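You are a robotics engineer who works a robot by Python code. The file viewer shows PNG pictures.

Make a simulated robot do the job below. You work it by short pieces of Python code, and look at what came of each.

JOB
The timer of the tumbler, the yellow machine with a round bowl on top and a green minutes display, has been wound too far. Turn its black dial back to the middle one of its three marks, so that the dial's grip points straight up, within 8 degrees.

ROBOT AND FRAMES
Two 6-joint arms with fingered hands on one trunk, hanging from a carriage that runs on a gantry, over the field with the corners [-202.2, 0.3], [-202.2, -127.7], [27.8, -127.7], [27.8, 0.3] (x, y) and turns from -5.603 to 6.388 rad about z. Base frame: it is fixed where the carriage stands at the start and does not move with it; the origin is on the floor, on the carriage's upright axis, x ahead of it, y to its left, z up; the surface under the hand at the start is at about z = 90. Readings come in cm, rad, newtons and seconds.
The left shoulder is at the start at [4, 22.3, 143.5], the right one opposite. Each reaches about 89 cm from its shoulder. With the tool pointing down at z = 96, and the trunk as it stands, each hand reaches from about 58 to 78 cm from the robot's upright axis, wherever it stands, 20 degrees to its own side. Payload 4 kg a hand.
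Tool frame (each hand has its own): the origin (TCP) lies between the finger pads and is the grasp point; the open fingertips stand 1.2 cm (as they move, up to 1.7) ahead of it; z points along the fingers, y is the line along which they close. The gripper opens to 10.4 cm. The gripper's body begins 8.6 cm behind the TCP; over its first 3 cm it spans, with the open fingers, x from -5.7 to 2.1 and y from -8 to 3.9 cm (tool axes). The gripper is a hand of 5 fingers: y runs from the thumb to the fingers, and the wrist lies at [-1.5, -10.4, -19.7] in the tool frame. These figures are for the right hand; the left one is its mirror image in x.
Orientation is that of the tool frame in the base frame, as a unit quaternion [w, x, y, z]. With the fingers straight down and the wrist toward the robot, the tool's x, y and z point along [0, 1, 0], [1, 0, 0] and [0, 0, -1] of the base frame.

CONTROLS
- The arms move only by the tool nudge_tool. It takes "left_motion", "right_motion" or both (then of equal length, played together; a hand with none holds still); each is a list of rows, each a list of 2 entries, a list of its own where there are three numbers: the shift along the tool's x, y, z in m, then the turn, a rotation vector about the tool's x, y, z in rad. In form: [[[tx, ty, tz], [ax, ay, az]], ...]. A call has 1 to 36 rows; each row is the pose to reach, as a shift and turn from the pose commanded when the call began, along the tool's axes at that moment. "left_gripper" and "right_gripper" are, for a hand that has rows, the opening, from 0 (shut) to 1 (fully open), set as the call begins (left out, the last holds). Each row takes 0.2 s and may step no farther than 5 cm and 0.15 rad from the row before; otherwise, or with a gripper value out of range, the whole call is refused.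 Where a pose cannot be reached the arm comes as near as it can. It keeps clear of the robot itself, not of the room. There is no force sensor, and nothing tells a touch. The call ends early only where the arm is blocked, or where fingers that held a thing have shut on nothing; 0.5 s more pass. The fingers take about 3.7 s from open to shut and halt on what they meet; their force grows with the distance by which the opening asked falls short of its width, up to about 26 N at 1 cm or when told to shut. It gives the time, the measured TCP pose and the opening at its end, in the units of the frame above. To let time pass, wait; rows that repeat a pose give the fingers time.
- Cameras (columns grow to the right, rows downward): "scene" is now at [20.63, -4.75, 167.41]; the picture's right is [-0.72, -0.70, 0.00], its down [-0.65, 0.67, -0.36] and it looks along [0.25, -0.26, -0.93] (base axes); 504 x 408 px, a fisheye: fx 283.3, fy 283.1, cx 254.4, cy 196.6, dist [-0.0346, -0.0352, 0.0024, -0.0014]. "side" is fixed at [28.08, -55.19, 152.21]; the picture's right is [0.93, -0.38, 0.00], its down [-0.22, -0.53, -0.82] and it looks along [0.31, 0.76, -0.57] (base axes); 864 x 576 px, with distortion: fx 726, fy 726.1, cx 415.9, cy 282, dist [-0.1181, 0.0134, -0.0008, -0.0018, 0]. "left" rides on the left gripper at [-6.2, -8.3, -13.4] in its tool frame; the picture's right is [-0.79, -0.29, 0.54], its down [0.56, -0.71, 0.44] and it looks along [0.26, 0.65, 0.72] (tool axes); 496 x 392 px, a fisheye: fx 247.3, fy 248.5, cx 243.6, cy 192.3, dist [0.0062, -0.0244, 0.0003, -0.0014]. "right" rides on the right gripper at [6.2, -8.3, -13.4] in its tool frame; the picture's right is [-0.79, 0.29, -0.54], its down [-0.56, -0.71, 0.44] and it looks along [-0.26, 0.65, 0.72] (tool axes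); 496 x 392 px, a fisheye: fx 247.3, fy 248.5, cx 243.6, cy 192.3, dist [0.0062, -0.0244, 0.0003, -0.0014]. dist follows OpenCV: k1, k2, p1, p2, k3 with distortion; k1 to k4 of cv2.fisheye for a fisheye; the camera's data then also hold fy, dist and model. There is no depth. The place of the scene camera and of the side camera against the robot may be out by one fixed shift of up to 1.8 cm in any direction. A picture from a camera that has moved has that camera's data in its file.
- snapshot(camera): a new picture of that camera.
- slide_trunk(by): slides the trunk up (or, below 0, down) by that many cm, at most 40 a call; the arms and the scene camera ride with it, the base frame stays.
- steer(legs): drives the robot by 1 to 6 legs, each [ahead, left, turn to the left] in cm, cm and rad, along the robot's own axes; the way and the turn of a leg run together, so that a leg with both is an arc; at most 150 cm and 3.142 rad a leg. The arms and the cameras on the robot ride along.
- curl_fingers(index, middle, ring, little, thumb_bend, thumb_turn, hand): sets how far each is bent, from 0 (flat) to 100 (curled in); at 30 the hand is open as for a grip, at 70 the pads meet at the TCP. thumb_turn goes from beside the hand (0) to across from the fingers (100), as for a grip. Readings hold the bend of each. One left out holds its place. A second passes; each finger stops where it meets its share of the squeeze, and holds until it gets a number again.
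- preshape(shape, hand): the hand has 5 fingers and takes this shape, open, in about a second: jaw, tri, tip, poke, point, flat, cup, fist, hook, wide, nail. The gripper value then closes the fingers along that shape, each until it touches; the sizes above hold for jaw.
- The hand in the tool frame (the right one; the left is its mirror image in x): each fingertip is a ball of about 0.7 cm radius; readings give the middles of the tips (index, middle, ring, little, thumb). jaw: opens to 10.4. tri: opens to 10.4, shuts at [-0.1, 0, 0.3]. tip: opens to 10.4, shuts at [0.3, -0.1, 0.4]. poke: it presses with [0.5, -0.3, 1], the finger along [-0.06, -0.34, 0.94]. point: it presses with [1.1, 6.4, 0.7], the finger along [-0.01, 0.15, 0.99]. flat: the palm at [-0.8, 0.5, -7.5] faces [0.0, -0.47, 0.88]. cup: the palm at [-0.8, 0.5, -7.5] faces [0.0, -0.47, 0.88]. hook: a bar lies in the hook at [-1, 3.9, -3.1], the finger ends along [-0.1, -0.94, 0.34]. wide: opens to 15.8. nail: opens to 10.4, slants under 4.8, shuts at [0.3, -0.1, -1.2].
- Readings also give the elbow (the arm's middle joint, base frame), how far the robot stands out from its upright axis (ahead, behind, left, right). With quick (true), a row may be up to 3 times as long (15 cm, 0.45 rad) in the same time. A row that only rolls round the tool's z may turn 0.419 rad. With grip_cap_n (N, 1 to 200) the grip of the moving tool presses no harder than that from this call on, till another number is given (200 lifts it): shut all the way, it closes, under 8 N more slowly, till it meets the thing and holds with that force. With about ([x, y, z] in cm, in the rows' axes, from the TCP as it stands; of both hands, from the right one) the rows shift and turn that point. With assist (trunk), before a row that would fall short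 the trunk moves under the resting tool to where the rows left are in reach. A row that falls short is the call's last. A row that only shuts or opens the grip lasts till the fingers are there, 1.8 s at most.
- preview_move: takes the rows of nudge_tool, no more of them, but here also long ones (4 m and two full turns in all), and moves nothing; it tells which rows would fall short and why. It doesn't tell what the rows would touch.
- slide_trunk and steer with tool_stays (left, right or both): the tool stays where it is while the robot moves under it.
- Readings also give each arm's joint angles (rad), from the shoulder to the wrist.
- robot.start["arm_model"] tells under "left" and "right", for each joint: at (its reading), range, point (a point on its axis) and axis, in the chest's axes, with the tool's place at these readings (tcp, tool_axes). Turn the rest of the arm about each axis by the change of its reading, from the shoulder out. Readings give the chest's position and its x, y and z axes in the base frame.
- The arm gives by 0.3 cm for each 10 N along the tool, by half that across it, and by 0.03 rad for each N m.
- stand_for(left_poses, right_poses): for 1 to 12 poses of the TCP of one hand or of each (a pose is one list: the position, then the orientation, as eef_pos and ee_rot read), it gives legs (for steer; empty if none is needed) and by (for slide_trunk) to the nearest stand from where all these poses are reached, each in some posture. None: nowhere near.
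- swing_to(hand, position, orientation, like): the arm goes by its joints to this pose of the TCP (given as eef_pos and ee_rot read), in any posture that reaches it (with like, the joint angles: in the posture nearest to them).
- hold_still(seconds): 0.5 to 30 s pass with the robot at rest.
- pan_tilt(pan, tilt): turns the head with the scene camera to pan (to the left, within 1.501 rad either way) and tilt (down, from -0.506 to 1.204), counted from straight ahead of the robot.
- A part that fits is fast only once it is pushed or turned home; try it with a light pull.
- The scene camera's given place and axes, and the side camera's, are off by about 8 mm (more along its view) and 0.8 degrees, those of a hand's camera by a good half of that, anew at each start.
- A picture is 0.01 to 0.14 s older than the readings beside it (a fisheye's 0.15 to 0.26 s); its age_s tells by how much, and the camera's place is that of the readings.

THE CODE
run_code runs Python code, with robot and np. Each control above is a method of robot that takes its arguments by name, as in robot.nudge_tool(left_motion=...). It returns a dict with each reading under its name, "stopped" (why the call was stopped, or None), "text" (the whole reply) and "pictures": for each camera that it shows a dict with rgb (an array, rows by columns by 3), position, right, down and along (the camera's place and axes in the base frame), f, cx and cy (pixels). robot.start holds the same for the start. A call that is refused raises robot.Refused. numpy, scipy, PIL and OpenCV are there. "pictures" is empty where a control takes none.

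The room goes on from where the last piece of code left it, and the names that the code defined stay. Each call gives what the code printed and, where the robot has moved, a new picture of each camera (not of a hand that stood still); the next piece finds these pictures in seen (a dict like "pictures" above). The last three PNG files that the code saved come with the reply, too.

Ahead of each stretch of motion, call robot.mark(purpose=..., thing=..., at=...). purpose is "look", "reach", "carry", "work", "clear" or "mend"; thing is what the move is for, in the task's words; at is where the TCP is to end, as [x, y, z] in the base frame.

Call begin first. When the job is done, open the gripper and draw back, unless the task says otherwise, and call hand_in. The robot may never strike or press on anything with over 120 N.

Request:
begin()

```text
The code runs in /workdir/runs/start0.
t: 0.0
left_eef_pos: [57.5, 23.74, 118.06]
left_ee_rot: [0.001, 0.707, 0.707, 0.0]
left_width: 10.37
left_shape: jaw
left_bend: [30.0, 30.0, 30.0, 30.0, 30.0, 98.0]
left_fingertips: [[-1.06, 5.83, 0.28], [1.04, 5.92, 0.44], [3.09, 5.88, -0.04], [5.45, 5.47, -1.76], [-0.05, -5.94, 0.25]]
left_joint angles: [0.569, -0.117, 0.0, 1.869, -0.119, -1.791, -0.035]
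left_elbow: [25.07, 18.19, 116.38]
right_eef_pos: [57.2, -24.86, 105.05]
right_ee_rot: [0.0, 0.707, 0.707, 0.0]
right_width: 10.35
right_shape: jaw
right_bend: [30.0, 30.0, 30.0, 30.0, 30.0, 98.0]
right_fingertips: [[1.15, 5.79, 0.27], [-0.99, 5.94, 0.41], [-3.14, 5.83, -0.02], [-5.55, 5.53, -1.8], [-0.08, -5.94, 0.17]]
right_joint angles: [0.342, -0.07, 0.0, 1.747, -0.068, -1.442, -0.012]
right_elbow: [18.32, -19.79, 112.36]
trunk travel left (down, up): [-60.8, 19.2]
robot x, y, heading: [-0.03, 0.3, 0.002]
stands out: [65.2, 9.4, 30.0, 31.1]
chest position: [0.01, -0.06, 143.54]
chest axes: [[1.0, 0.0, 0.0], [0.0, 1.0, 0.0], [0.0, 0.0, 1.0]]
head pan, tilt: [-0.798, 1.201]
at 0 s; pictures: scene, right, left, side
```

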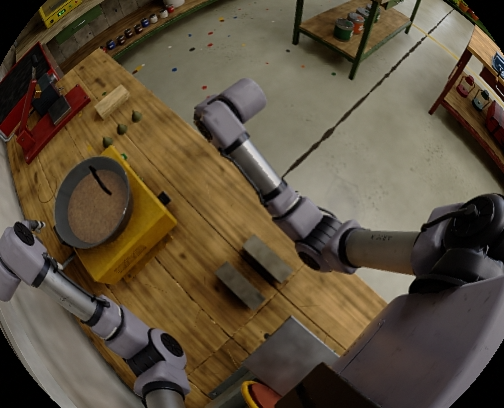

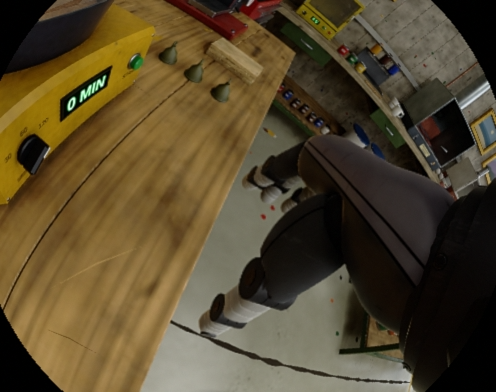

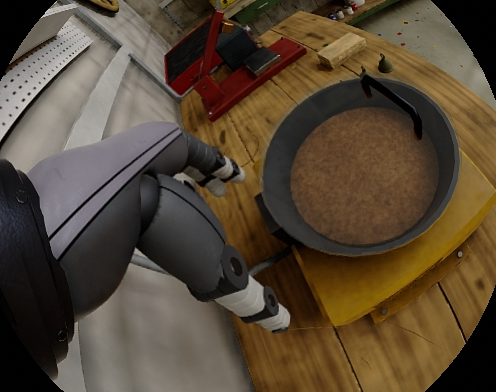

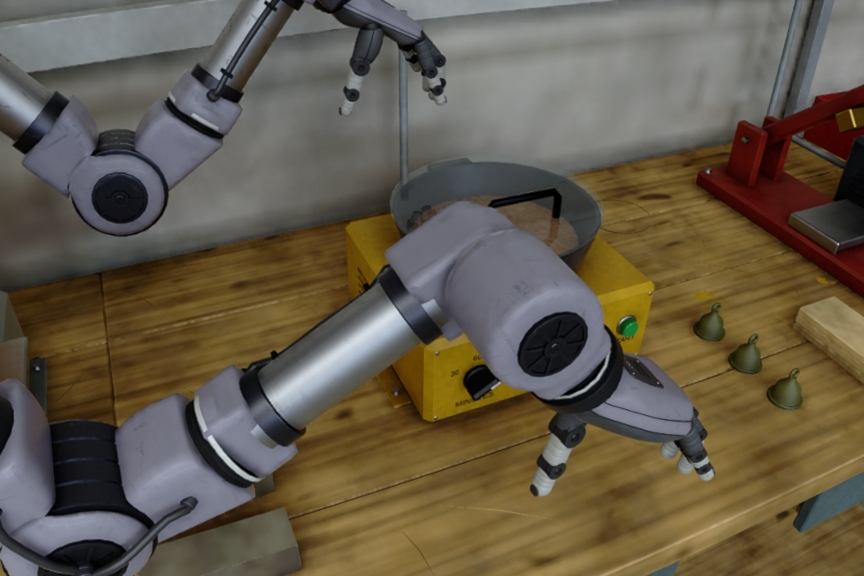

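```python
import cv2
from PIL import Image
S=robot.start
print(S.keys())
P=S['pictures']
for k,v in P.items():
    print(k,{a:(b if a!='rgb' else b.shape) for a,b in v.items()})
print(S['arm_model'])
def crop(p,box,s,name):
    im=Image.fromarray(p['rgb']).crop(box)
    im=im.resize((im.width*s,im.height*s),Image.BICUBIC); im.save(name)
crop(P['side'],(410,300,570,430),6,'a.png')
crop(P['right'],(0,30,170,210),5,'b.png')
crop(P['scene'],(40,130,200,300),5,'c.png')
```

```text
dict_keys(['stopped', 'text', 't', 'left_eef_pos', 'left_ee_rot', 'left_width', 'left_shape', 'left_bend', 'left_fingertips', 'left_joint angles', 'left_elbow', 'right_eef_pos', 'right_ee_rot', 'right_width', 'right_shape', 'right_bend', 'right_fingertips', 'right_joint angles', 'right_elbow', 'trunk travel left (down, up)', 'robot x, y, heading', 'stands out', 'chest position', 'chest axes', 'head pan, tilt', 'pictures', 'arm_model'])
scene {'position': array([ 20.63,  -4.75, 167.41]), 'right': array([-0.716 , -0.6981,  0.    ]), 'down': array([-0.6506,  0.6674, -0.3624]), 'along': array([ 0.253 , -0.2595, -0.932 ]), 'f': 283.3, 'cx': 254.4, 'cy': 196.6, 'fy': 283.1, 'dist': array([-0.0346, -0.0352,  0.0024, -0.0014]), 'model': 'fisheye', 'age_s': 0.24, 'rgb': (408, 504, 3)}
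right {'position': array([ 48.8 , -18.52, 118.46]), 'right': array([ 0.2867, -0.7886,  0.5441]), 'down': array([-0.706 , -0.5578, -0.4364]), 'along': array([ 0.6476, -0.259 , -0.7167]), 'f': 247.3, 'cx': 243.6, 'cy': 192.3, 'fy': 248.5, 'dist': array([ 0.0062, -0.0244,  0.0003, -0.0014]), 'model': 'fisheye', 'age_s': 0.187, 'rgb': (392, 496, 3)}
left {'position': array([ 49.39,  17.68, 131.38]), 'right': array([-0.2884, -0.7881, -0.5437]), 'down': array([-0.7049,  0.5591, -0.4365]), 'along': array([ 0.648 ,  0.2574, -0.7168]), 'f': 247.3, 'cx': 243.6, 'cy': 192.3, 'fy': 248.5, 'dist': array([ 0.0062, -0.0244,  0.0003, -0.0014]), 'model': 'fisheye', 'age_s': 0.192, 'rgb': (392, 496, 3)}
side {'position': array([ 28.08, -55.19, 152.21]), 'right': array([ 0.9256, -0.3784,  0.    ]), 'down': array([-0.2167, -0.53  , -0.8199]), 'along': array([ 0.3102,  0.7589, -0.5725]), 'f': 726.0, 'cx': 415.9, 'cy': 282.0, 'fy': 726.1, 'dist': array([-0.1181,  0.0134, -0.0008, -0.0018,  0.    ]), 'model': 'radial', 'age_s': 0.055, 'rgb': (576, 864, 3)}
{'left': {'at': [0.56968, -0.11606, 0.0, 1.86872, -0.11868, -1.79053, -0.03491], 'range': [[-1.15192, 2.96706], [-0.40143, 2.56563], [0.0, 0.0], [0.03491, 2.51327], [-2.86234, 2.86234], [-2.00713, 2.00713], [-3.00197, 3.00197]], 'point': [[4.0, 15.24, 0.0], [4.0, 22.3, 0.0], [9.53, 21.1, -8.63], [24.98, 18.31, -27.15], [33.68, 18.31, -21.57], [47.12, 25.28, -5.72], [50.43, 25.28, -10.11]], 'axis': [[0.0, -1.0, 0.0], [0.8421, 0.0, 0.5393], [0.0, 0.0, 0.0], [-0.0625, -0.9933, 0.0975], [-0.6478, -0.034, -0.761], [0.0278, -0.9994, 0.0209], [-0.6018, 0.0, 0.7987]], 'slides': [False, False, False, False, False, False, False], 'tcp': [57.56, 23.78, -25.44], 'tool_axes': [[0.0, 1.0, 0.0001], [1.0, 0.0, 0.0], [0.0, 0.0001, -1.0]]}, 'right': {'at': [0.34191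, -0.07034, 0.0, 1.74673, -0.06754, -1.44234, -0.01239], 'range': [[-1.15192, 2.96706], [-0.40143, 2.56563], [0.0, 0.0], [0.03491, 2.51327], [-2.86234, 2.86234], [-2.00713, 2.00713], [-3.00197, 3.00197]], 'point': [[4.0, -15.23, 0.0], [4.0, -22.3, 0.0], [7.45, -21.57, -9.7], [18.36, -19.88, -31.32], [28.45, -19.79, -29.06], [46.64, -26.31, -18.72], [49.95, -26.31, -23.11]], 'axis': [[0.0, -1.0, 0.0], [-0.9421, 0.0, -0.3353], [0.0, 0.0, 0.0], [0.0236, -0.9975, -0.0662], [0.869, -0.0123, 0.4946], [-0.0099, -0.9999, -0.0075], [0.6019, 0.0, -0.7986]], 'slides': [False, False, False, False, False, False, False], 'tcp': [57.08, -24.81, -38.44], 'tool_axes': [[0.0, 1.0, 0.0], [1.0, 0.0, 0.0001], [0.0001, 0.0, -1.0]]}}
at 0 s; pictures: a.png, b.png, c.png
```

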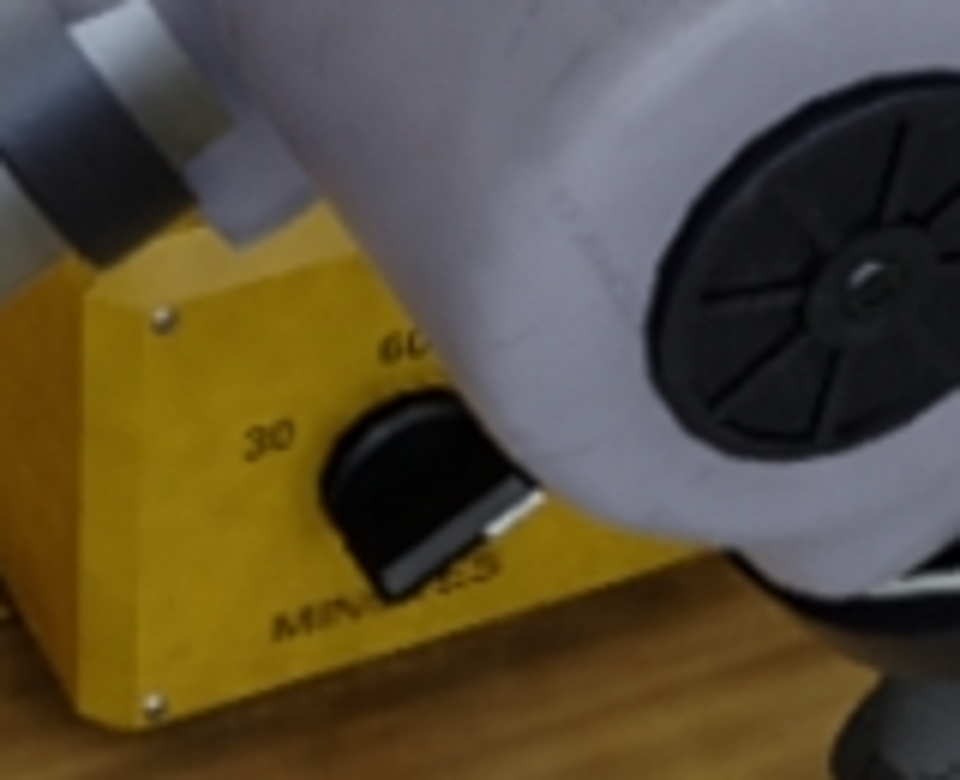

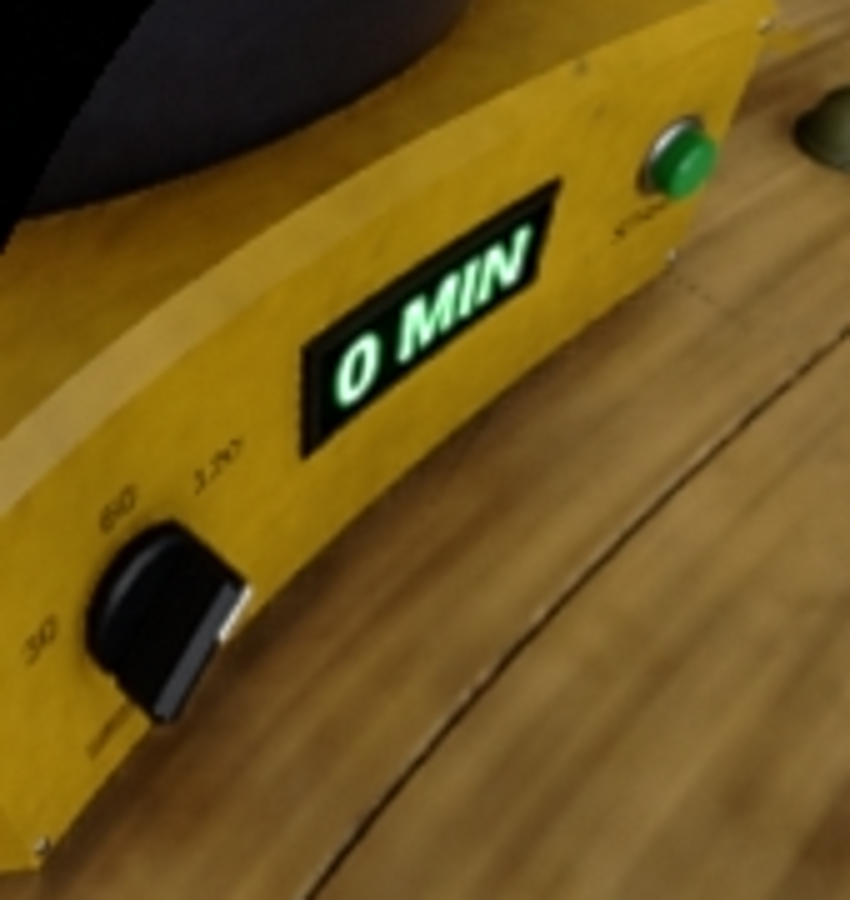

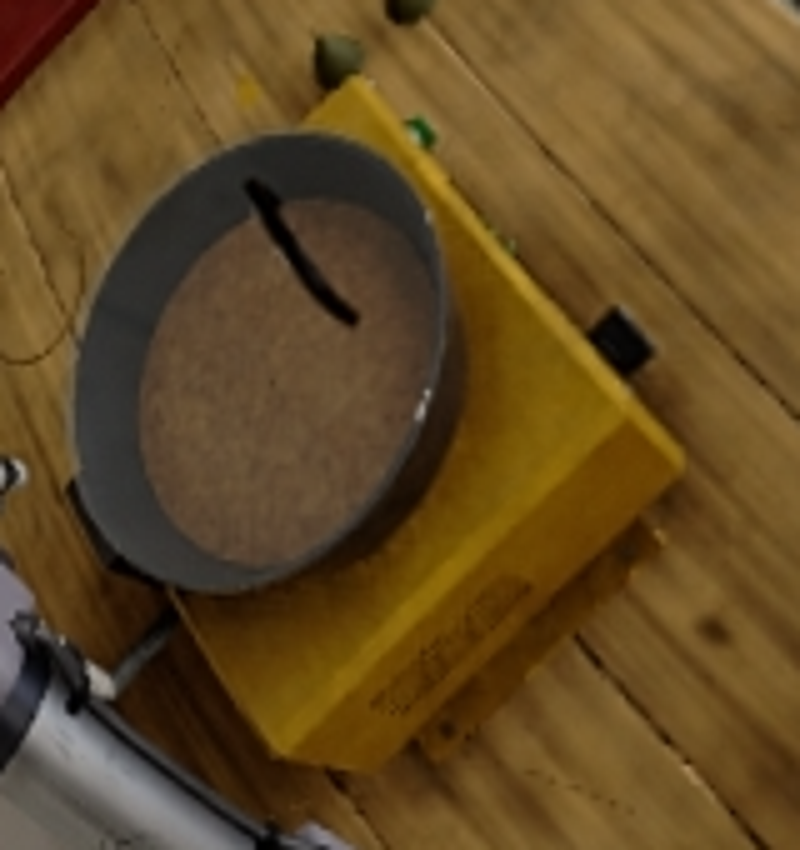

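```python
from scipy.spatial.transform import Rotation as Rot
def K(p): return np.array([[p['f'],0,p['cx']],[0,p['fy'],p['cy']],[0,0,1.]])
def Rc(p): return np.array([p['right'],p['down'],p['along']]).T
def ray(p,uv):
    uv=np.array(uv,float).reshape(-1,1,2)
    if p['model']=='fisheye': n=cv2.fisheye.undistortPoints(uv,K(p),np.array(p['dist'],float))
    else: n=cv2.undistortPoints(uv,K(p),np.array(p['dist'],float))
    n=n.reshape(2); d=Rc(p)@np.array([n[0],n[1],1]); return d/np.linalg.norm(d)
def proj(p,X):
    X=np.atleast_2d(np.array(X,float)); c=(X-p['position'])@Rc(p)
    if p['model']=='fisheye':
        r=np.hypot(c[:,0],c[:,1]); th=np.arctan2(r,c[:,2]); k=p['dist']
        td=th*(1+k[0]*th**2+k[1]*th**4+k[2]*th**6+k[3]*th**8)
        return np.c_[p['cx']+p['f']*td*c[:,0]/r,p['cy']+p['fy']*td*c[:,1]/r]
    return cv2.projectPoints(c,np.zeros(3),np.zeros(3),K(p),np.array(p['dist'],float))[0].reshape(-1,2)
def tri(obs):
    A=np.zeros((3,3));b=np.zeros(3);L=[]
    for p,uv in obs:
        d=ray(p,uv);M=np.eye(3)-np.outer(d,d);A+=M;b+=M@p['position'];L.append((M,p['position']))
    X=np.linalg.solve(A,b); return X,[round(float(np.linalg.norm(M@(X-o))),2) for M,o in L]
sa=lambda x,y:(410+x/6-.5,300+y/6-.5)
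rb=lambda x,y:(x/5-.5,30+y/5-.5)
sc=lambda x,y:(40+x/5-.5,130+y/5-.5)
pts={'screwBL':[(P['side'],sa(153,708)),(P['right'],rb(42,849))],
'30':[(P['side'],sa(269,440)),(P['right'],rb(40,641))],
'60':[(P['side'],sa(405,347)),(P['right'],rb(118,508))],
'white_tip':[(P['side'],sa(541,494)),(P['right'],rb(247,590))],
'white_in':[(P['side'],sa(490,533)),(P['right'],rb(224,638))],
'grip_tail':[(P['side'],sa(392,590)),(P['right'],rb(165,715))],
'green':[(P['side'],(629,327)),(P['right'],rb(686,165))],
'cornerTR':[(P['side'],(652,291)),(P['right'],rb(766,25))],
'bell1':[(P['side'],(709,327)),(P['right'],(168,56)),(P['scene'],sc(338,62))],
}
for k,o in pts.items():
    X,e=tri(o); print(k,X.round(2),e)
```

```text
screwBL [51.34 -5.17 95.71] [0.6, 0.6]
30 [ 52.27  -7.44 103.75] [0.58, 0.58]
60 [ 52.67 -10.67 108.46] [0.31, 0.31]
white_tip [ 55.21 -10.15 104.09] [0.06, 0.06]
white_in [ 54.64  -9.93 103.28] [0.1, 0.1]
grip_tail [ 53.64  -8.94 101.44] [0.28, 0.28]
green [75.94 -3.94 98.68] [1.08, 1.08]
cornerTR [ 80.44  -2.07 101.22] [1.23, 1.23]
bell1 [89.88 -3.56 94.25] [0.97, 1.61, 1.0]
at 0 s; pictures: none, as the robot has not moved
```

```python
def qR(q): return Rot.from_quat([q[1],q[2],q[3],q[0]]).as_matrix()
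def tips(r,h): return np.array(r[h+'_eef_pos'])+np.array(r[h+'_fingertips'])@qR(r[h+'_ee_rot']).T
def show(p,box,s,name,X=None,gain=1.0):
    a=np.clip(255*(p['rgb']/255.)**(1/gain),0,255).astype(np.uint8)
    im=Image.fromarray(a).crop(box)
    im=np.array(im.resize((im.width*s,im.height*s),Image.BICUBIC))
    if X is not None:
        for u,v in proj(p,X):
            cv2.circle(im,(int(round((u+.5-box[0])*s)),int(round((v+.5-box[1])*s))),3,(255,0,0),-1)
    Image.fromarray(im).save(name)
T=np.r_[tips(S,'left'),tips(S,'right')]
show(P['side'],(320,70,830,520),3,'a.png',T)
show(P['left'],(200,20,496,350),4,'b.png',T)
show(P['right'],(0,0,330,350),4,'c.png',T)
```

```text
at 0 s; pictures: a.png, b.png, c.png
```

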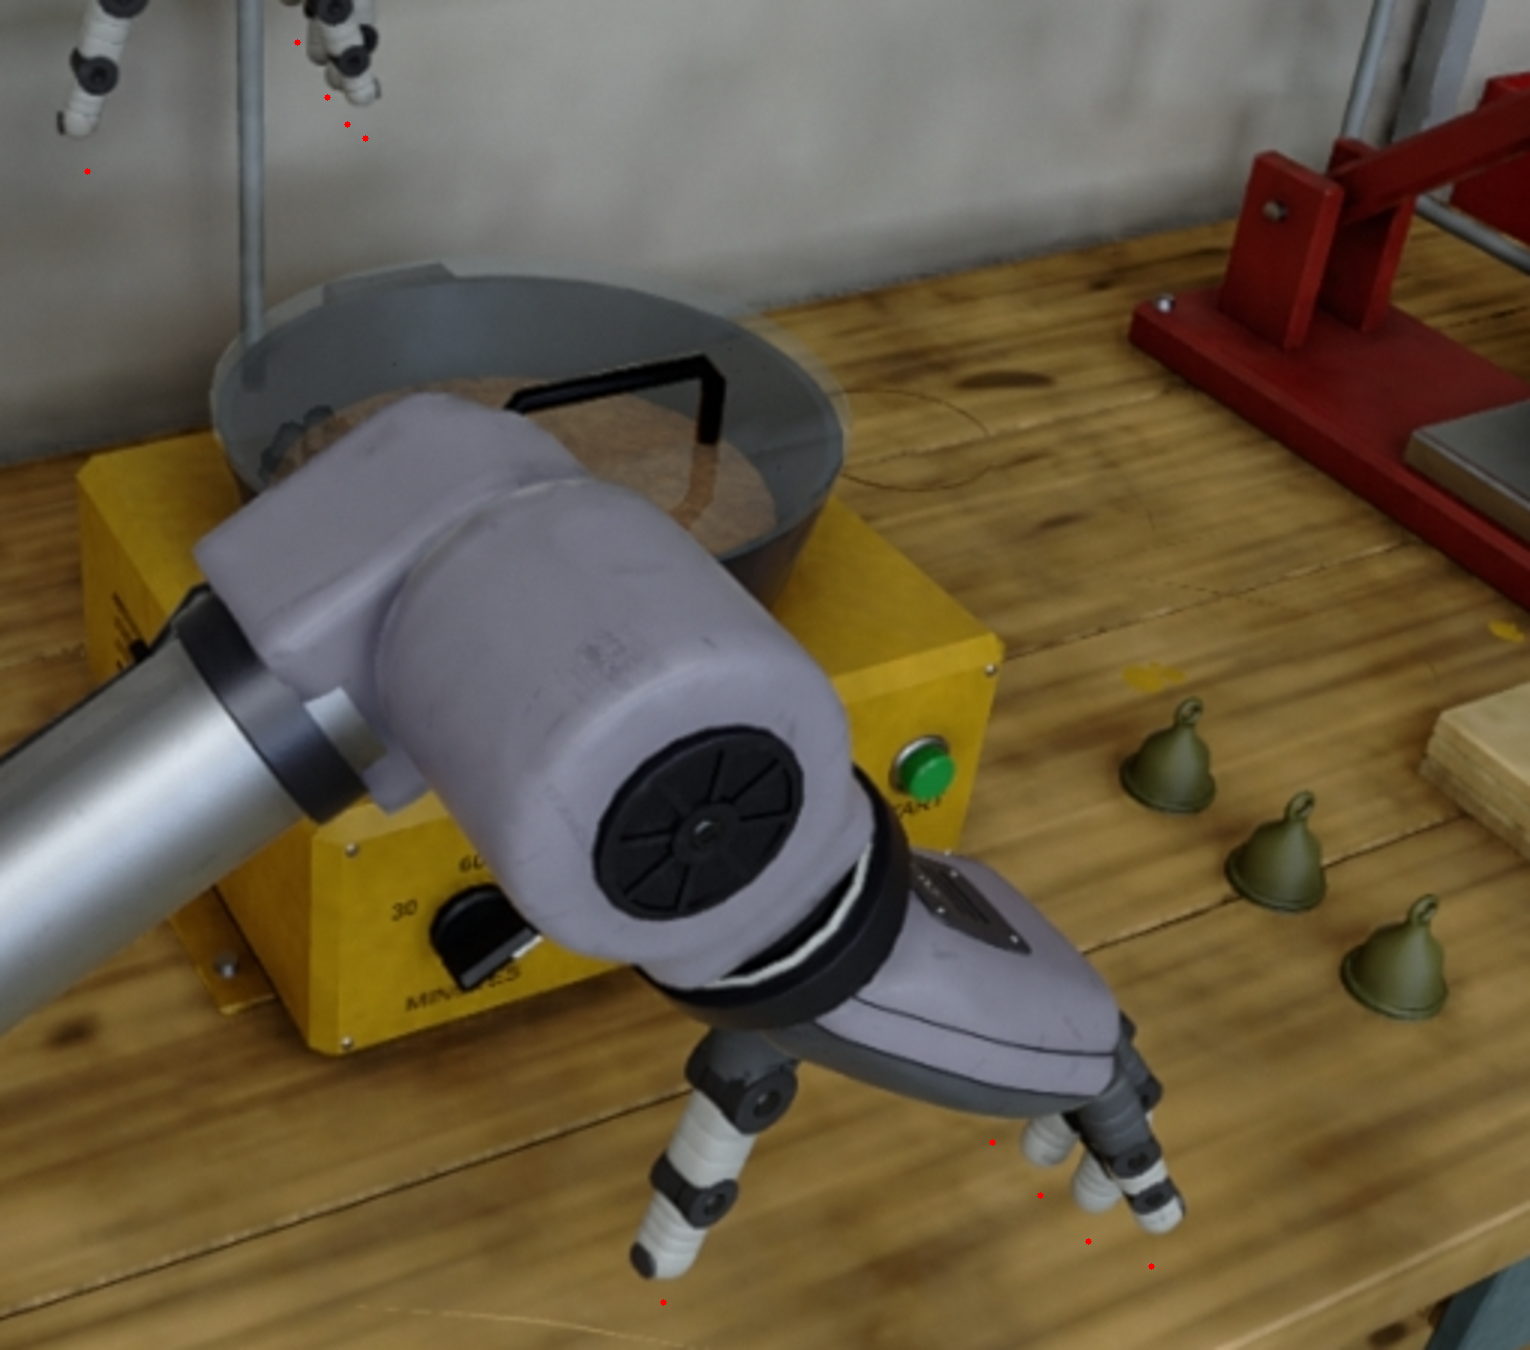

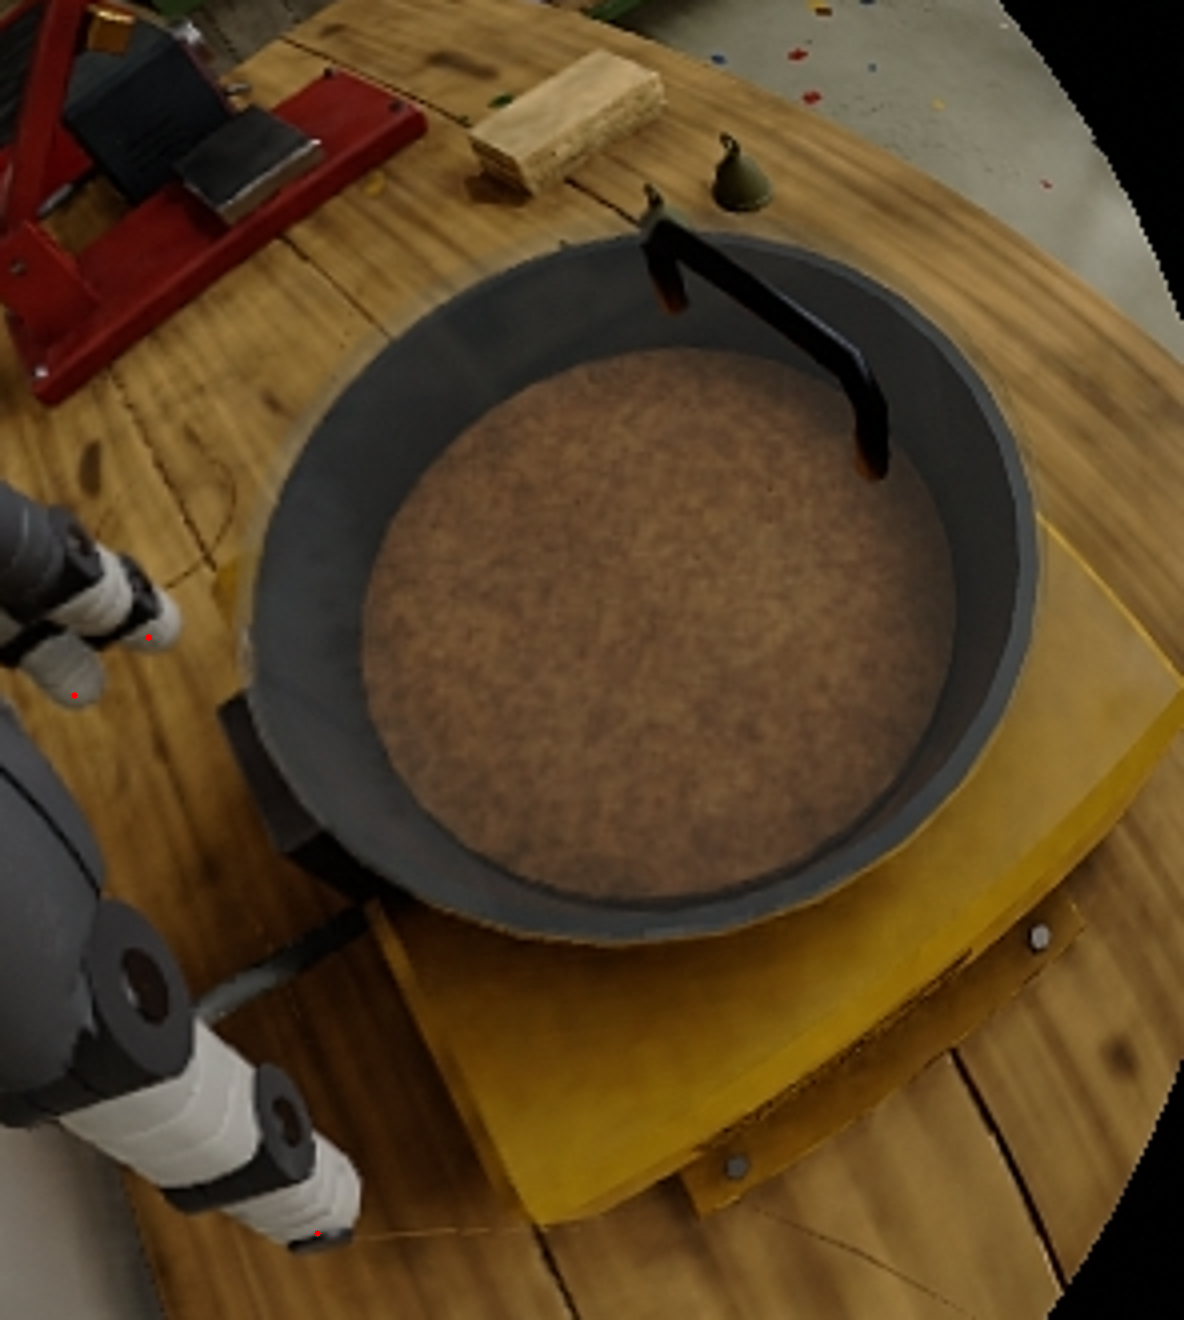

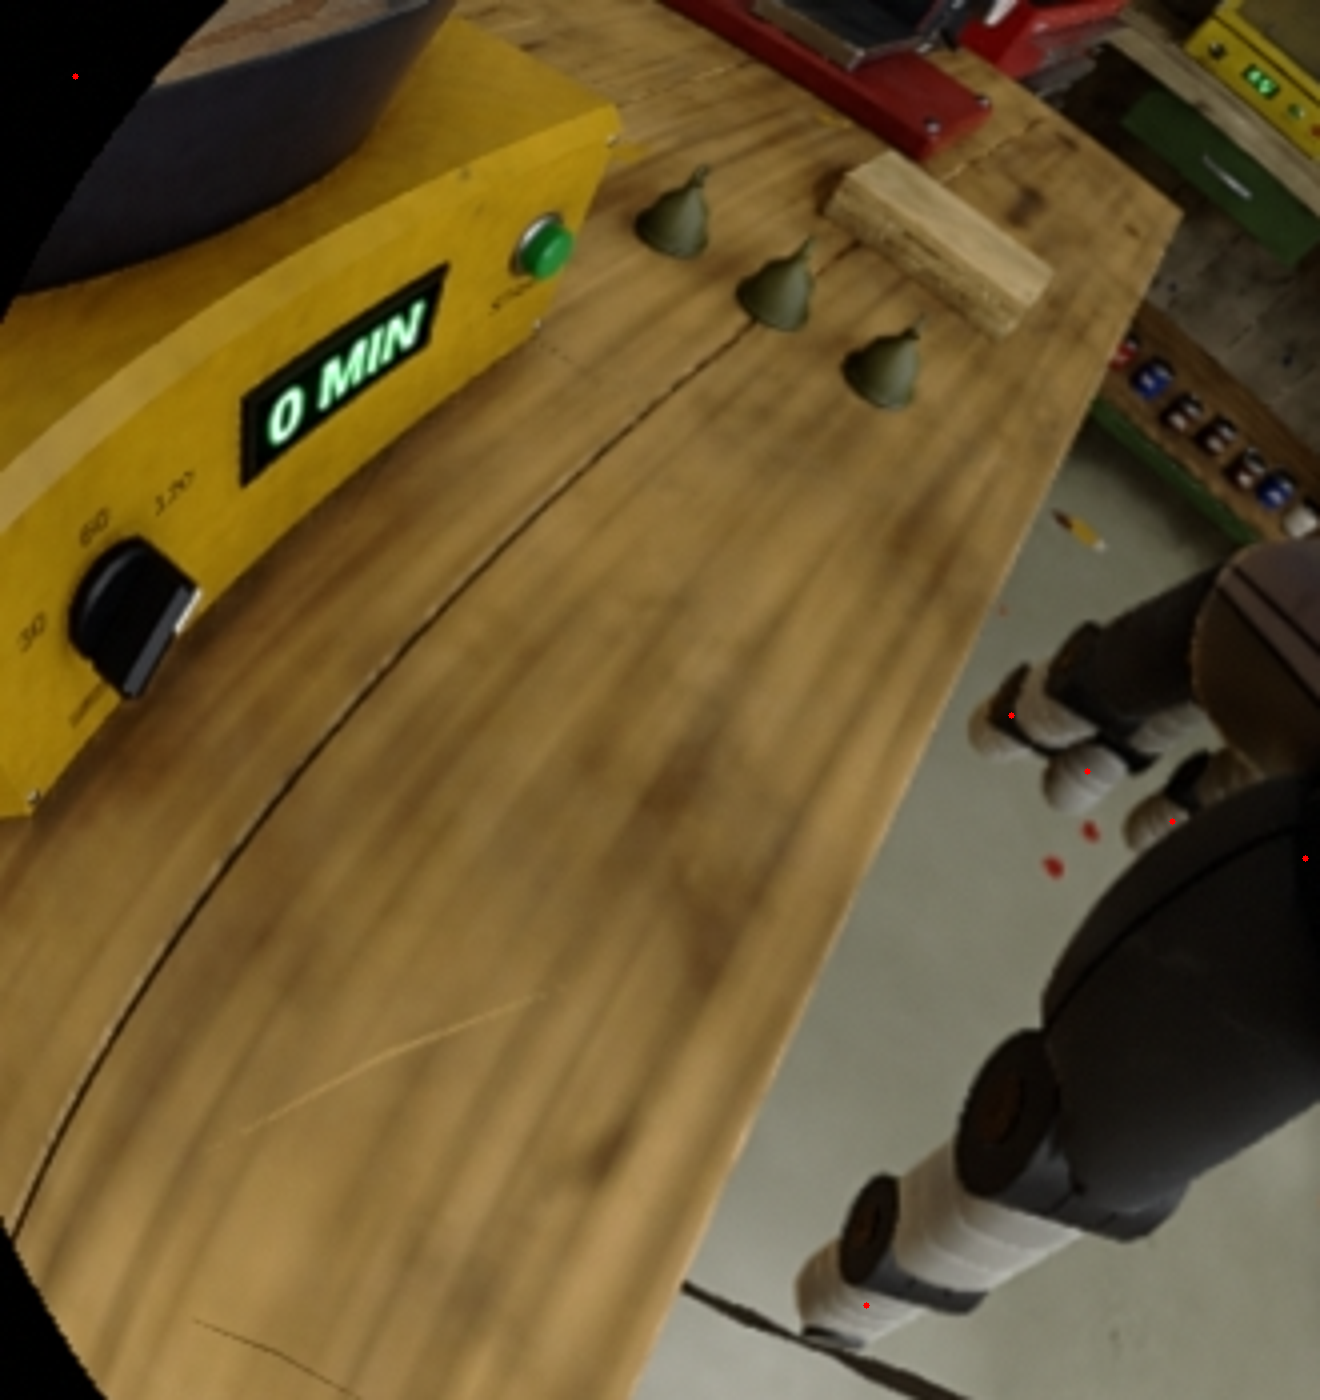

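```python
show(P['scene'],(0,40,220,320),5,'a.png',T,1.3)
show(P['right'],(0,105,80,210),12,'b.png',None,1.8)
show(P['side'],(425,340,525,425),12,'c.png',None,1.8)
```

```text
at 0 s; pictures: a.png, b.png, c.png
```

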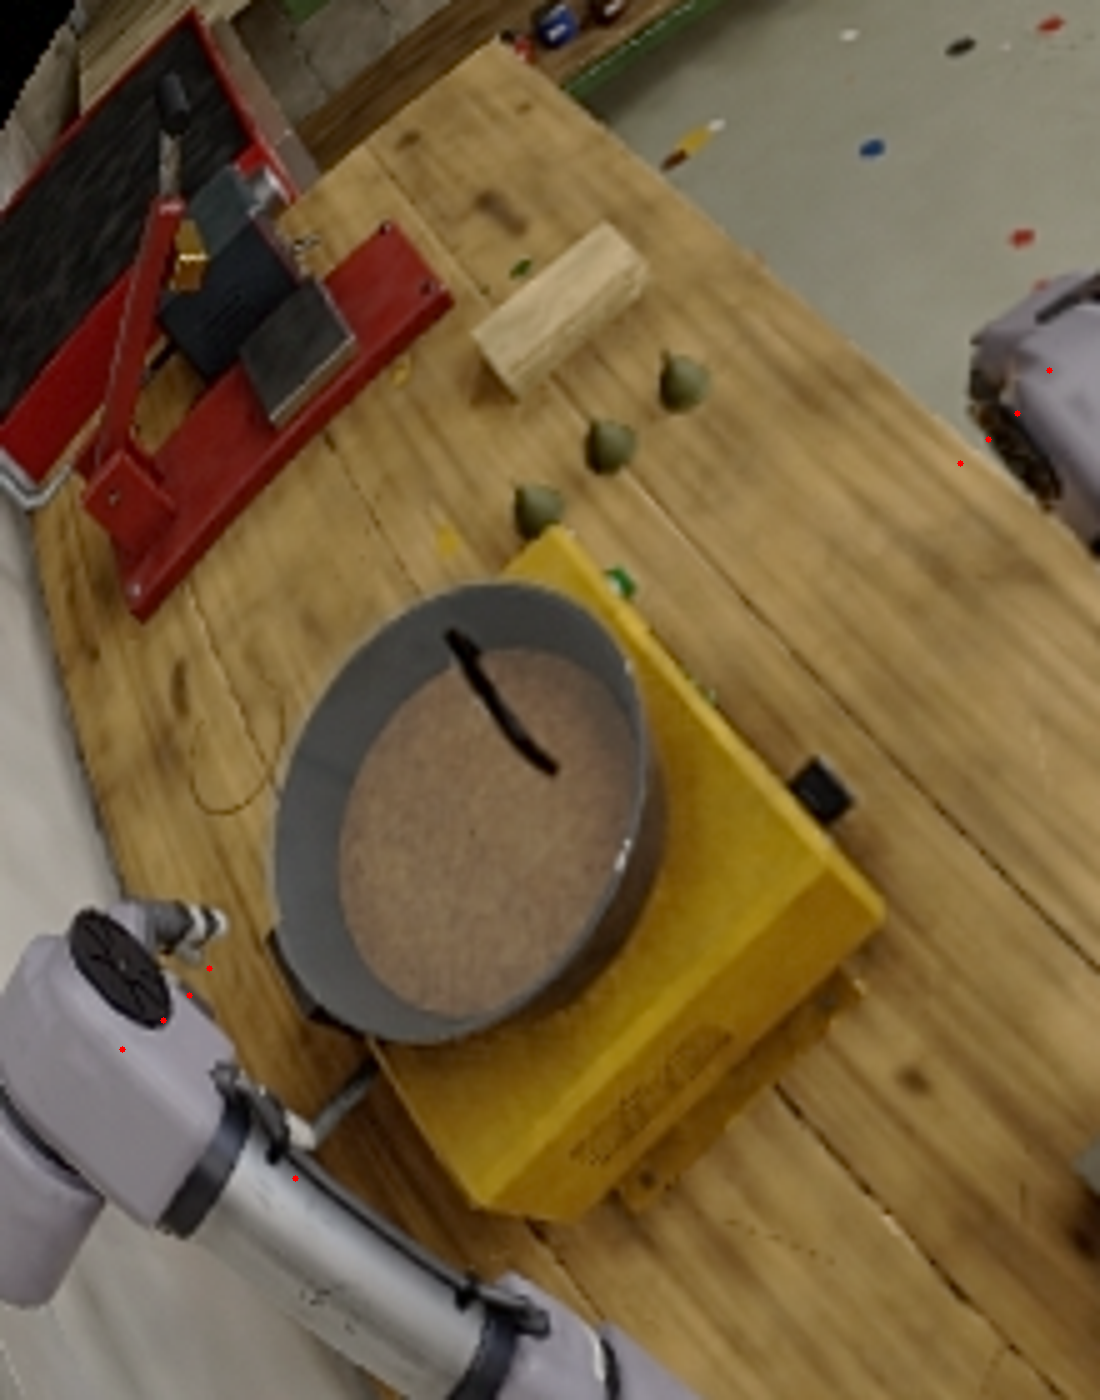

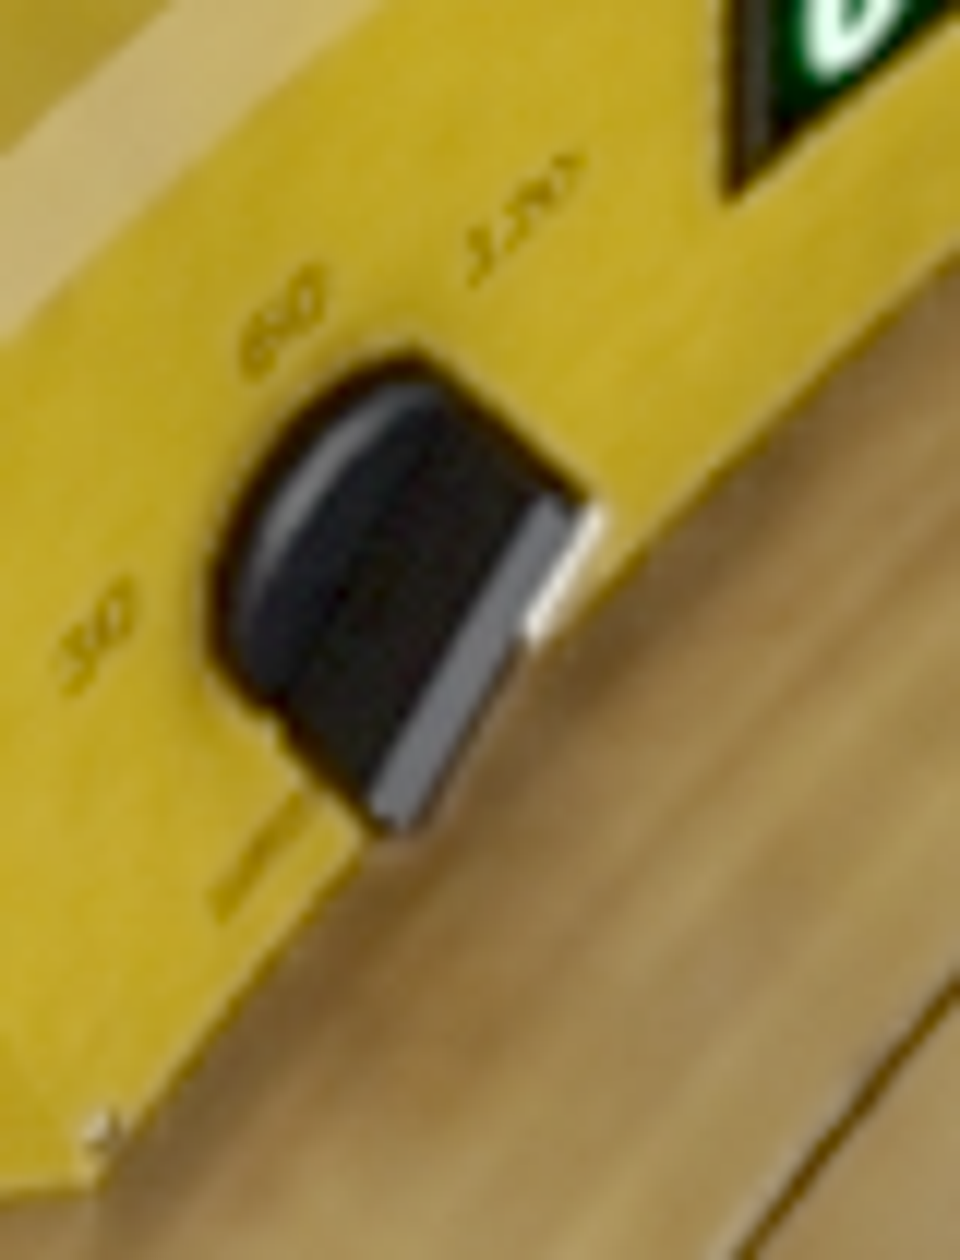

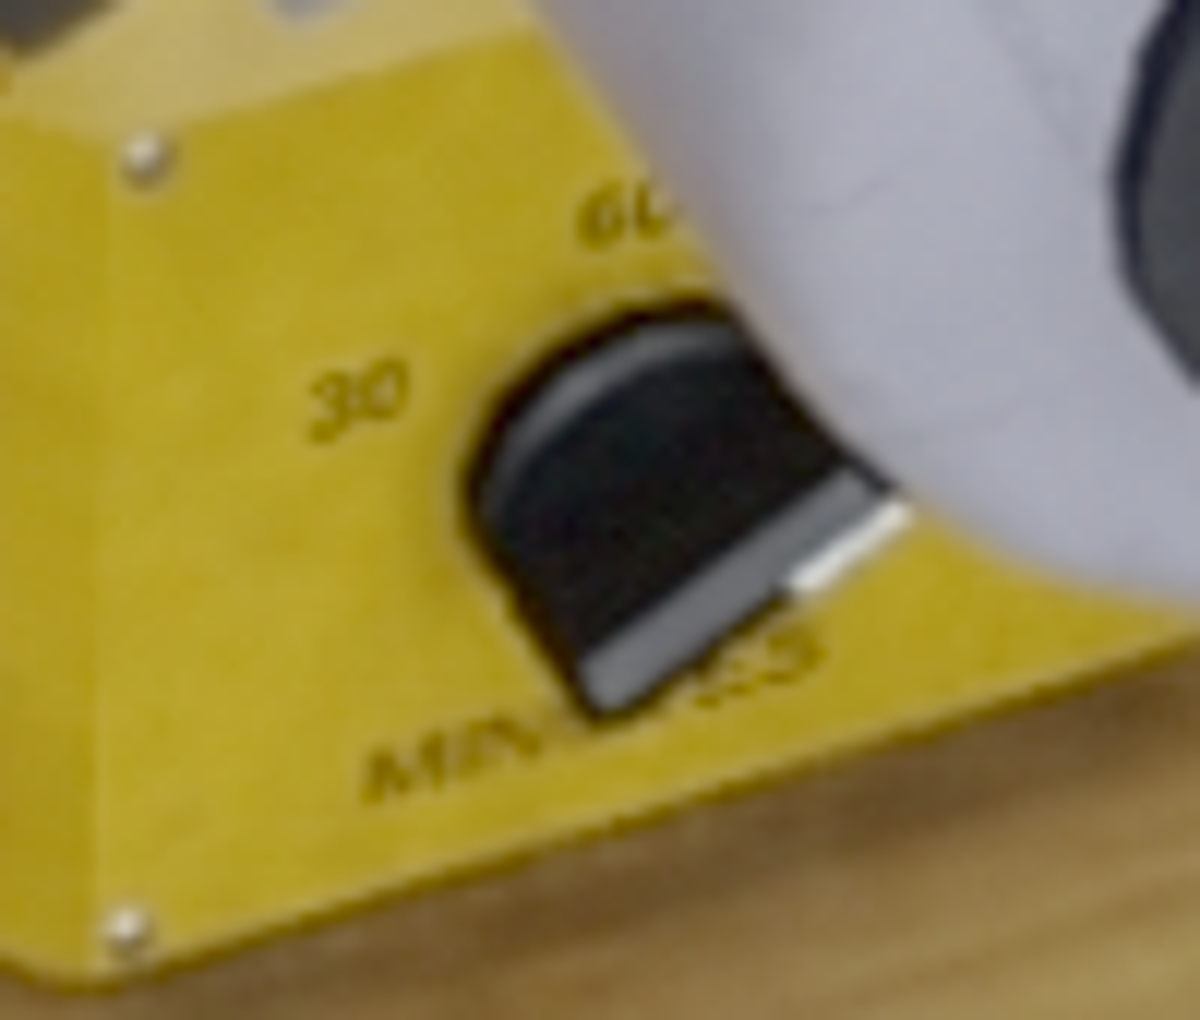

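```python
from scipy.optimize import least_squares
cv={'side':lambda x,y:(320+x/3-.5,70+y/3-.5),'left':lambda x,y:(200+x/4-.5,20+y/4-.5),'right':lambda x,y:(x/4-.5,y/4-.5),'scene':lambda x,y:(x/5-.5,40+y/5-.5)}
O={'side':dict(Lt=(78,120),Li=(363,88),Rt=(660,1255),Rl=(1160,1212),Rr=(1096,1190),Rm=(1046,1143),TL=(352,849),BL=(347,1044),TR=(991,669),BR=(948,852),green=(930,775),b1=(1189,712),b2=(1300,805),b3=(1424,909),pb0=(1164,303),fb0=(226,964),y1=(1152,677),y2=(1506,630),k1=(1005,380),w3=(1445,712)),
'left':dict(pb0=(41,372),y2=(374,184),k1=(91,468),b3=(727,141),b2=(651,192),fb0=(1040,937),fb1=(736,1166),w0=(470,135),w1=(605,50),w2=(660,76),w3=(525,165),pb1=(396,106),pb2=(329,73),k2=(1120,1058),k3=(462,66),Lt=(326,1212),Li=(153,622),Lm=(75,680)),
'right':dict(BL=(34,797),TR=(613,140),BR=(537,324),green=(549,252),b1=(702,174),b2=(809,245),b3=(921,322),y1=(625,152),y2=(830,120),pb1=(932,126),pb2=(983,102),w0=(889,151),w1=(1053,273),w2=(1024,306),w3=(846,176),k3=(1023,207),tc=(1183,211),Rt=(835,1305),Ri=(997,732),Rm=(1075,785),Rr=(1150,830)),
'scene':dict(pb0=(136,590),pb1=(428,288),pb2=(386,229),y1=(447,541),y2=(401,374),k1=(180,687),k2=(913,1079),k3=(501,212),w0=(472,333),w1=(604,223),w2=(645,262),w3=(510,375),tc=(497,40),b1=(517,487),b2=(590,421),b3=(666,353),Li=(213,922),fb1=(647,1180))}
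known={}
for h,c in(('left','L'),('right','R')):
    for n,X in zip('imrlt',tips(S,h)): known[c+n]=X
names=sorted({n for o in O.values() for n in o if n not in known and sum(n in q for q in O.values())>1})
cams=list(O)
def adj(p,d):
    q=dict(p);R=Rc(p);q['position']=p['position']+R@d[:3];R=R@Rot.from_rotvec(d[3:]).as_matrix()
    q['right'],q['down'],q['along']=R.T;return q
X0=np.array([tri([(P[c],cv[c](*O[c][n])) for c in cams if n in O[c]])[0] for n in names])
def res(x,det=False):
    D=x[:24].reshape(4,6);X=dict(zip(names,x[24:].reshape(-1,3)));X.update(known);r=[]
    for c,d in zip(cams,D):
        q=adj(P[c],d);ns=list(O[c]);e=proj(q,[X[n] for n in ns])-np.array([cv[c](*O[c][n]) for n in ns])
        if det: print(c,dict(zip(ns,np.hypot(*e.T).round(1))))
        w=np.array([(2 if c in('left','right') else 1) if n in known else .7 for n in ns])
        r+=list((e/w[:,None]).ravel())
        s=(1.2,.012) if c in('side','scene') else(.35,.007)
        r+=list(d[:3]/s[0])+list(d[3:]/s[1])
    return np.array(r)
sol=least_squares(res,np.r_[np.zeros(24),X0.ravel()],loss='soft_l1')
res(sol.x,True)
D=dict(zip(cams,sol.x[:24].reshape(4,6)));XX=dict(zip(names,sol.x[24:].reshape(-1,3)))
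for c in D:print(c,D[c].round(3))
for n in XX:print(n,XX[n].round(2))
Q={c:adj(P[c],D[c]) for c in cams}
```

```text
Traceback (most recent call last):
  File "code5", line 27, in <module>
    sol=least_squares(res,np.r_[np.zeros(24),X0.ravel()],loss='soft_l1')
  File "code5", line 20, in res
    q=adj(P[c],d);ns=list(O[c]);e=proj(q,[X[n] for n in ns])-np.array([cv[c](*O[c][n]) for n in ns])
                                          ~^^^
KeyError: 'TL'
at 0 s; pictures: none, as the robot has not moved
```

```python
TLuv=O['side'].pop('TL')
sol=least_squares(res,np.r_[np.zeros(24),X0.ravel()],loss='soft_l1')
res(sol.x,True)
D=dict(zip(cams,sol.x[:24].reshape(4,6)));XX=dict(zip(names,sol.x[24:].reshape(-1,3)))
for c in D:print(c,D[c].round(3))
for n in XX:print(n,XX[n].round(2))
Q={c:adj(P[c],D[c]) for c in cams}
```

```text
side {'Lt': np.float64(0.2), 'Li': np.float64(1.0), 'Rt': np.float64(1.5), 'Rl': np.float64(0.7), 'Rr': np.float64(0.6), 'Rm': np.float64(0.6), 'BL': np.float64(0.2), 'TR': np.float64(0.2), 'BR': np.float64(0.1), 'green': np.float64(0.1), 'b1': np.float64(0.1), 'b2': np.float64(0.4), 'b3': np.float64(0.7), 'pb0': np.float64(0.2), 'fb0': np.float64(0.2), 'y1': np.float64(0.1), 'y2': np.float64(0.2), 'k1': np.float64(0.1), 'w3': np.float64(2.1)}
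left {'pb0': np.float64(0.2), 'y2': np.float64(0.4), 'k1': np.float64(0.0), 'b3': np.float64(0.6), 'b2': np.float64(0.6), 'fb0': np.float64(0.3), 'fb1': np.float64(0.2), 'w0': np.float64(0.5), 'w1': np.float64(0.3), 'w2': np.float64(0.2), 'w3': np.float64(1.7), 'pb1': np.float64(0.2), 'pb2': np.float64(0.2), 'k2': np.float64(0.2), 'k3': np.float64(0.2), 'Lt': np.float64(1.2), 'Li': np.float64(0.6), 'Lm': np.float64(1.0)}
right {'BL': np.float64(0.2), 'TR': np.float64(0.2), 'BR': np.float64(0.1), 'green': np.float64(0.2), 'b1': np.float64(0.4), 'b2': np.float64(0.6), 'b3': np.float64(0.8), 'y1': np.float64(0.3), 'y2': np.float64(0.5), 'pb1': np.float64(0.1), 'pb2': np.float64(0.1), 'w0': np.float64(0.2), 'w1': np.float64(0.1), 'w2': np.float64(0.2), 'w3': np.float64(0.9), 'k3': np.float64(0.4), 'tc': np.float64(0.0), 'Rt': np.float64(2.0), 'Ri': np.float64(1.2), 'Rm': np.float64(0.7), 'Rr': np.float64(1.9)}
scene {'pb0': np.float64(0.2), 'pb1': np.float64(0.3), 'pb2': np.float64(0.3), 'y1': np.float64(0.2), 'y2': np.float64(0.2), 'k1': np.float64(0.1), 'k2': np.float64(0.3), 'k3': np.float64(0.6), 'w0': np.float64(0.3), 'w1': np.float64(0.7), 'w2': np.float64(0.6), 'w3': np.float64(1.3), 'tc': np.float64(0.0), 'b1': np.float64(0.5), 'b2': np.float64(0.4), 'b3': np.float64(0.3), 'Li': np.float64(0.4), 'fb1': np.float64(0.4)}
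side [ 0.206  1.367  1.087 -0.005  0.     0.   ]
left [-0.135  0.303 -0.247  0.001  0.003  0.003]
right [ 0.446 -0.219 -0.389  0.001 -0.009 -0.009]
scene [-0.789  1.619  1.301 -0.008 -0.011 -0.003]
BL [52.17 -2.67 91.08]
BR [79.55 -2.6  91.41]
TR [ 79.32  -2.88 101.09]
b1 [92.76 -1.53 94.17]
b2 [92.91 -8.4  94.1 ]
b3 [ 92.99 -15.42  94.13]
fb0 [49.75  3.72 90.45]
fb1 [49.81 18.96 90.1 ]
green [76.81 -3.47 97.06]
k1 [109.38  31.99  90.26]
k2 [43.15  2.97 89.85]
k3 [126.74 -14.01  89.97]
pb0 [120.36  31.68  93.46]
pb1 [121.47  -4.92  92.89]
pb2 [134.43  -4.89  92.86]
tc [155.91 -25.57  90.38]
w0 [110.71  -5.56  93.5 ]
w1 [110.52 -19.14  93.57]
w2 [103.9  -19.06  93.39]
w3 [104.38  -5.69  93.34]
y1 [97.92  5.52 89.83]
y2 [117.47   1.12  90.24]
at 0 s; pictures: none, as the robot has not moved
```

```python
def onp(p,uv,ax,val):
    d=ray(p,uv);return p['position']+d*(val-p['position'][ax])/d[ax]
s12=lambda x,y:(425+x/12-.5,340+y/12-.5)
r12=lambda x,y:(x/12-.5,105+y/12-.5)
for n,a,b in[('30',(358,400),(95,638)),('60',(635,208),(283,320)),('120',None,(522,215)),('MIN',(595,725),None),('TL',(147,158),None),('BL',(128,930),(103,1135))]:
    print(n,None if a is None else onp(Q['side'],s12(*a),1,-2.6).round(2),None if b is None else onp(Q['right'],r12(*b),1,-2.6).round(2))
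for n,a,b,c in[('tipcorner',(868,485),(562,505),(818,760)),('tailcorner',(598,700),(398,820),(853,797))]:
    print(n,tri([(Q['side'],s12(*a)),(Q['right'],r12(*b)),(Q['scene'],cv['scene'](*c))]))
for yv in(-5,-5.5,-6):
  for c,f,a,b in[('side',s12,(900,510),(795,585)),('right',r12,(595,512),(533,637)),('side',s12,(860,485),(592,690)),('right',r12,(555,505),(392,812))]:
    A=onp(Q[c],f(*a),1,yv);B=onp(Q[c],f(*b),1,yv);d=A-B
    print(yv,c,A.round(2),B.round(2),np.degrees(np.arctan2(d[0],d[2])).round(1),np.linalg.norm(d).round(2))
for uv in [(290,315),(385,303),(283,178),(215,275),(255,310),(243,245),(283,283),(295,270),(253,234)]:
    print(uv,onp(Q['scene'],uv,2,90).round(1))
Image.fromarray(P['scene']['rgb']).resize((1512,1224),Image.BICUBIC).save('a.png')
```

```text
30 [54.34 -2.6  97.07] [54.33 -2.6  96.92]
60 [57.05 -2.6  98.47] [57.1  -2.6  98.32]
120 None [60.   -2.6  96.99]
MIN [57.   -2.6  91.98] None
TL [ 52.19  -2.6  100.66] None
BL [52.18 -2.6  91.11] [52.2  -2.6  90.85]
tipcorner (array([58.21477583, -5.17936207, 96.77631493]), [0.06, 0.07, 0.08])
tailcorner (array([55.63464626, -5.31308351, 95.25523117]), [0.09, 0.08, 0.1])
-5 side [58.67 -5.   96.23] [57.65 -5.   95.67] 61.6 1.17
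-5 right [58.81 -5.   95.87] [57.84 -5.   95.02] 48.7 1.29
-5 side [58.23 -5.   96.7 ] [55.63 -5.   95.11] 58.6 3.05
-5 right [58.34 -5.   96.48] [55.79 -5.   94.71] 55.3 3.1
-5.5 side [58.37 -5.5  96.77] [57.35 -5.5  96.22] 61.6 1.16
-5.5 right [58.45 -5.5  96.72] [57.51 -5.5  95.9 ] 48.7 1.24
-5.5 side [57.93 -5.5  97.23] [55.36 -5.5  95.66] 58.6 3.02
-5.5 right [58.   -5.5  97.31] [55.54 -5.5  95.61] 55.3 2.99
-6 side [58.07 -6.   97.31] [57.06 -6.   96.77] 61.6 1.15
-6 right [58.08 -6.   97.57] [57.18 -6.   96.78] 48.7 1.19
-6 side [57.63 -6.   97.77] [55.09 -6.   96.21] 58.6 2.99
-6 right [57.65 -6.   98.14] [55.28 -6.   96.5 ] 55.3 2.88
(290, 315) [11.1 -6.3 90. ]
(385, 303) [ -8.  -26.4  90. ]
(283, 178) [ 39.2 -33.4  90. ]
(215, 275) [32.9 -0.  90. ]
(255, 310) [18.7 -0.9 90. ]
(243, 245) [ 33.5 -11.2  90. ]
(283, 283) [ 18.5 -11.3  90. ]
(295, 270) [ 18.6 -16.   90. ]
(253, 234) [ 33.7 -15.3  90. ]
at 0 s; pictures: a.png
```

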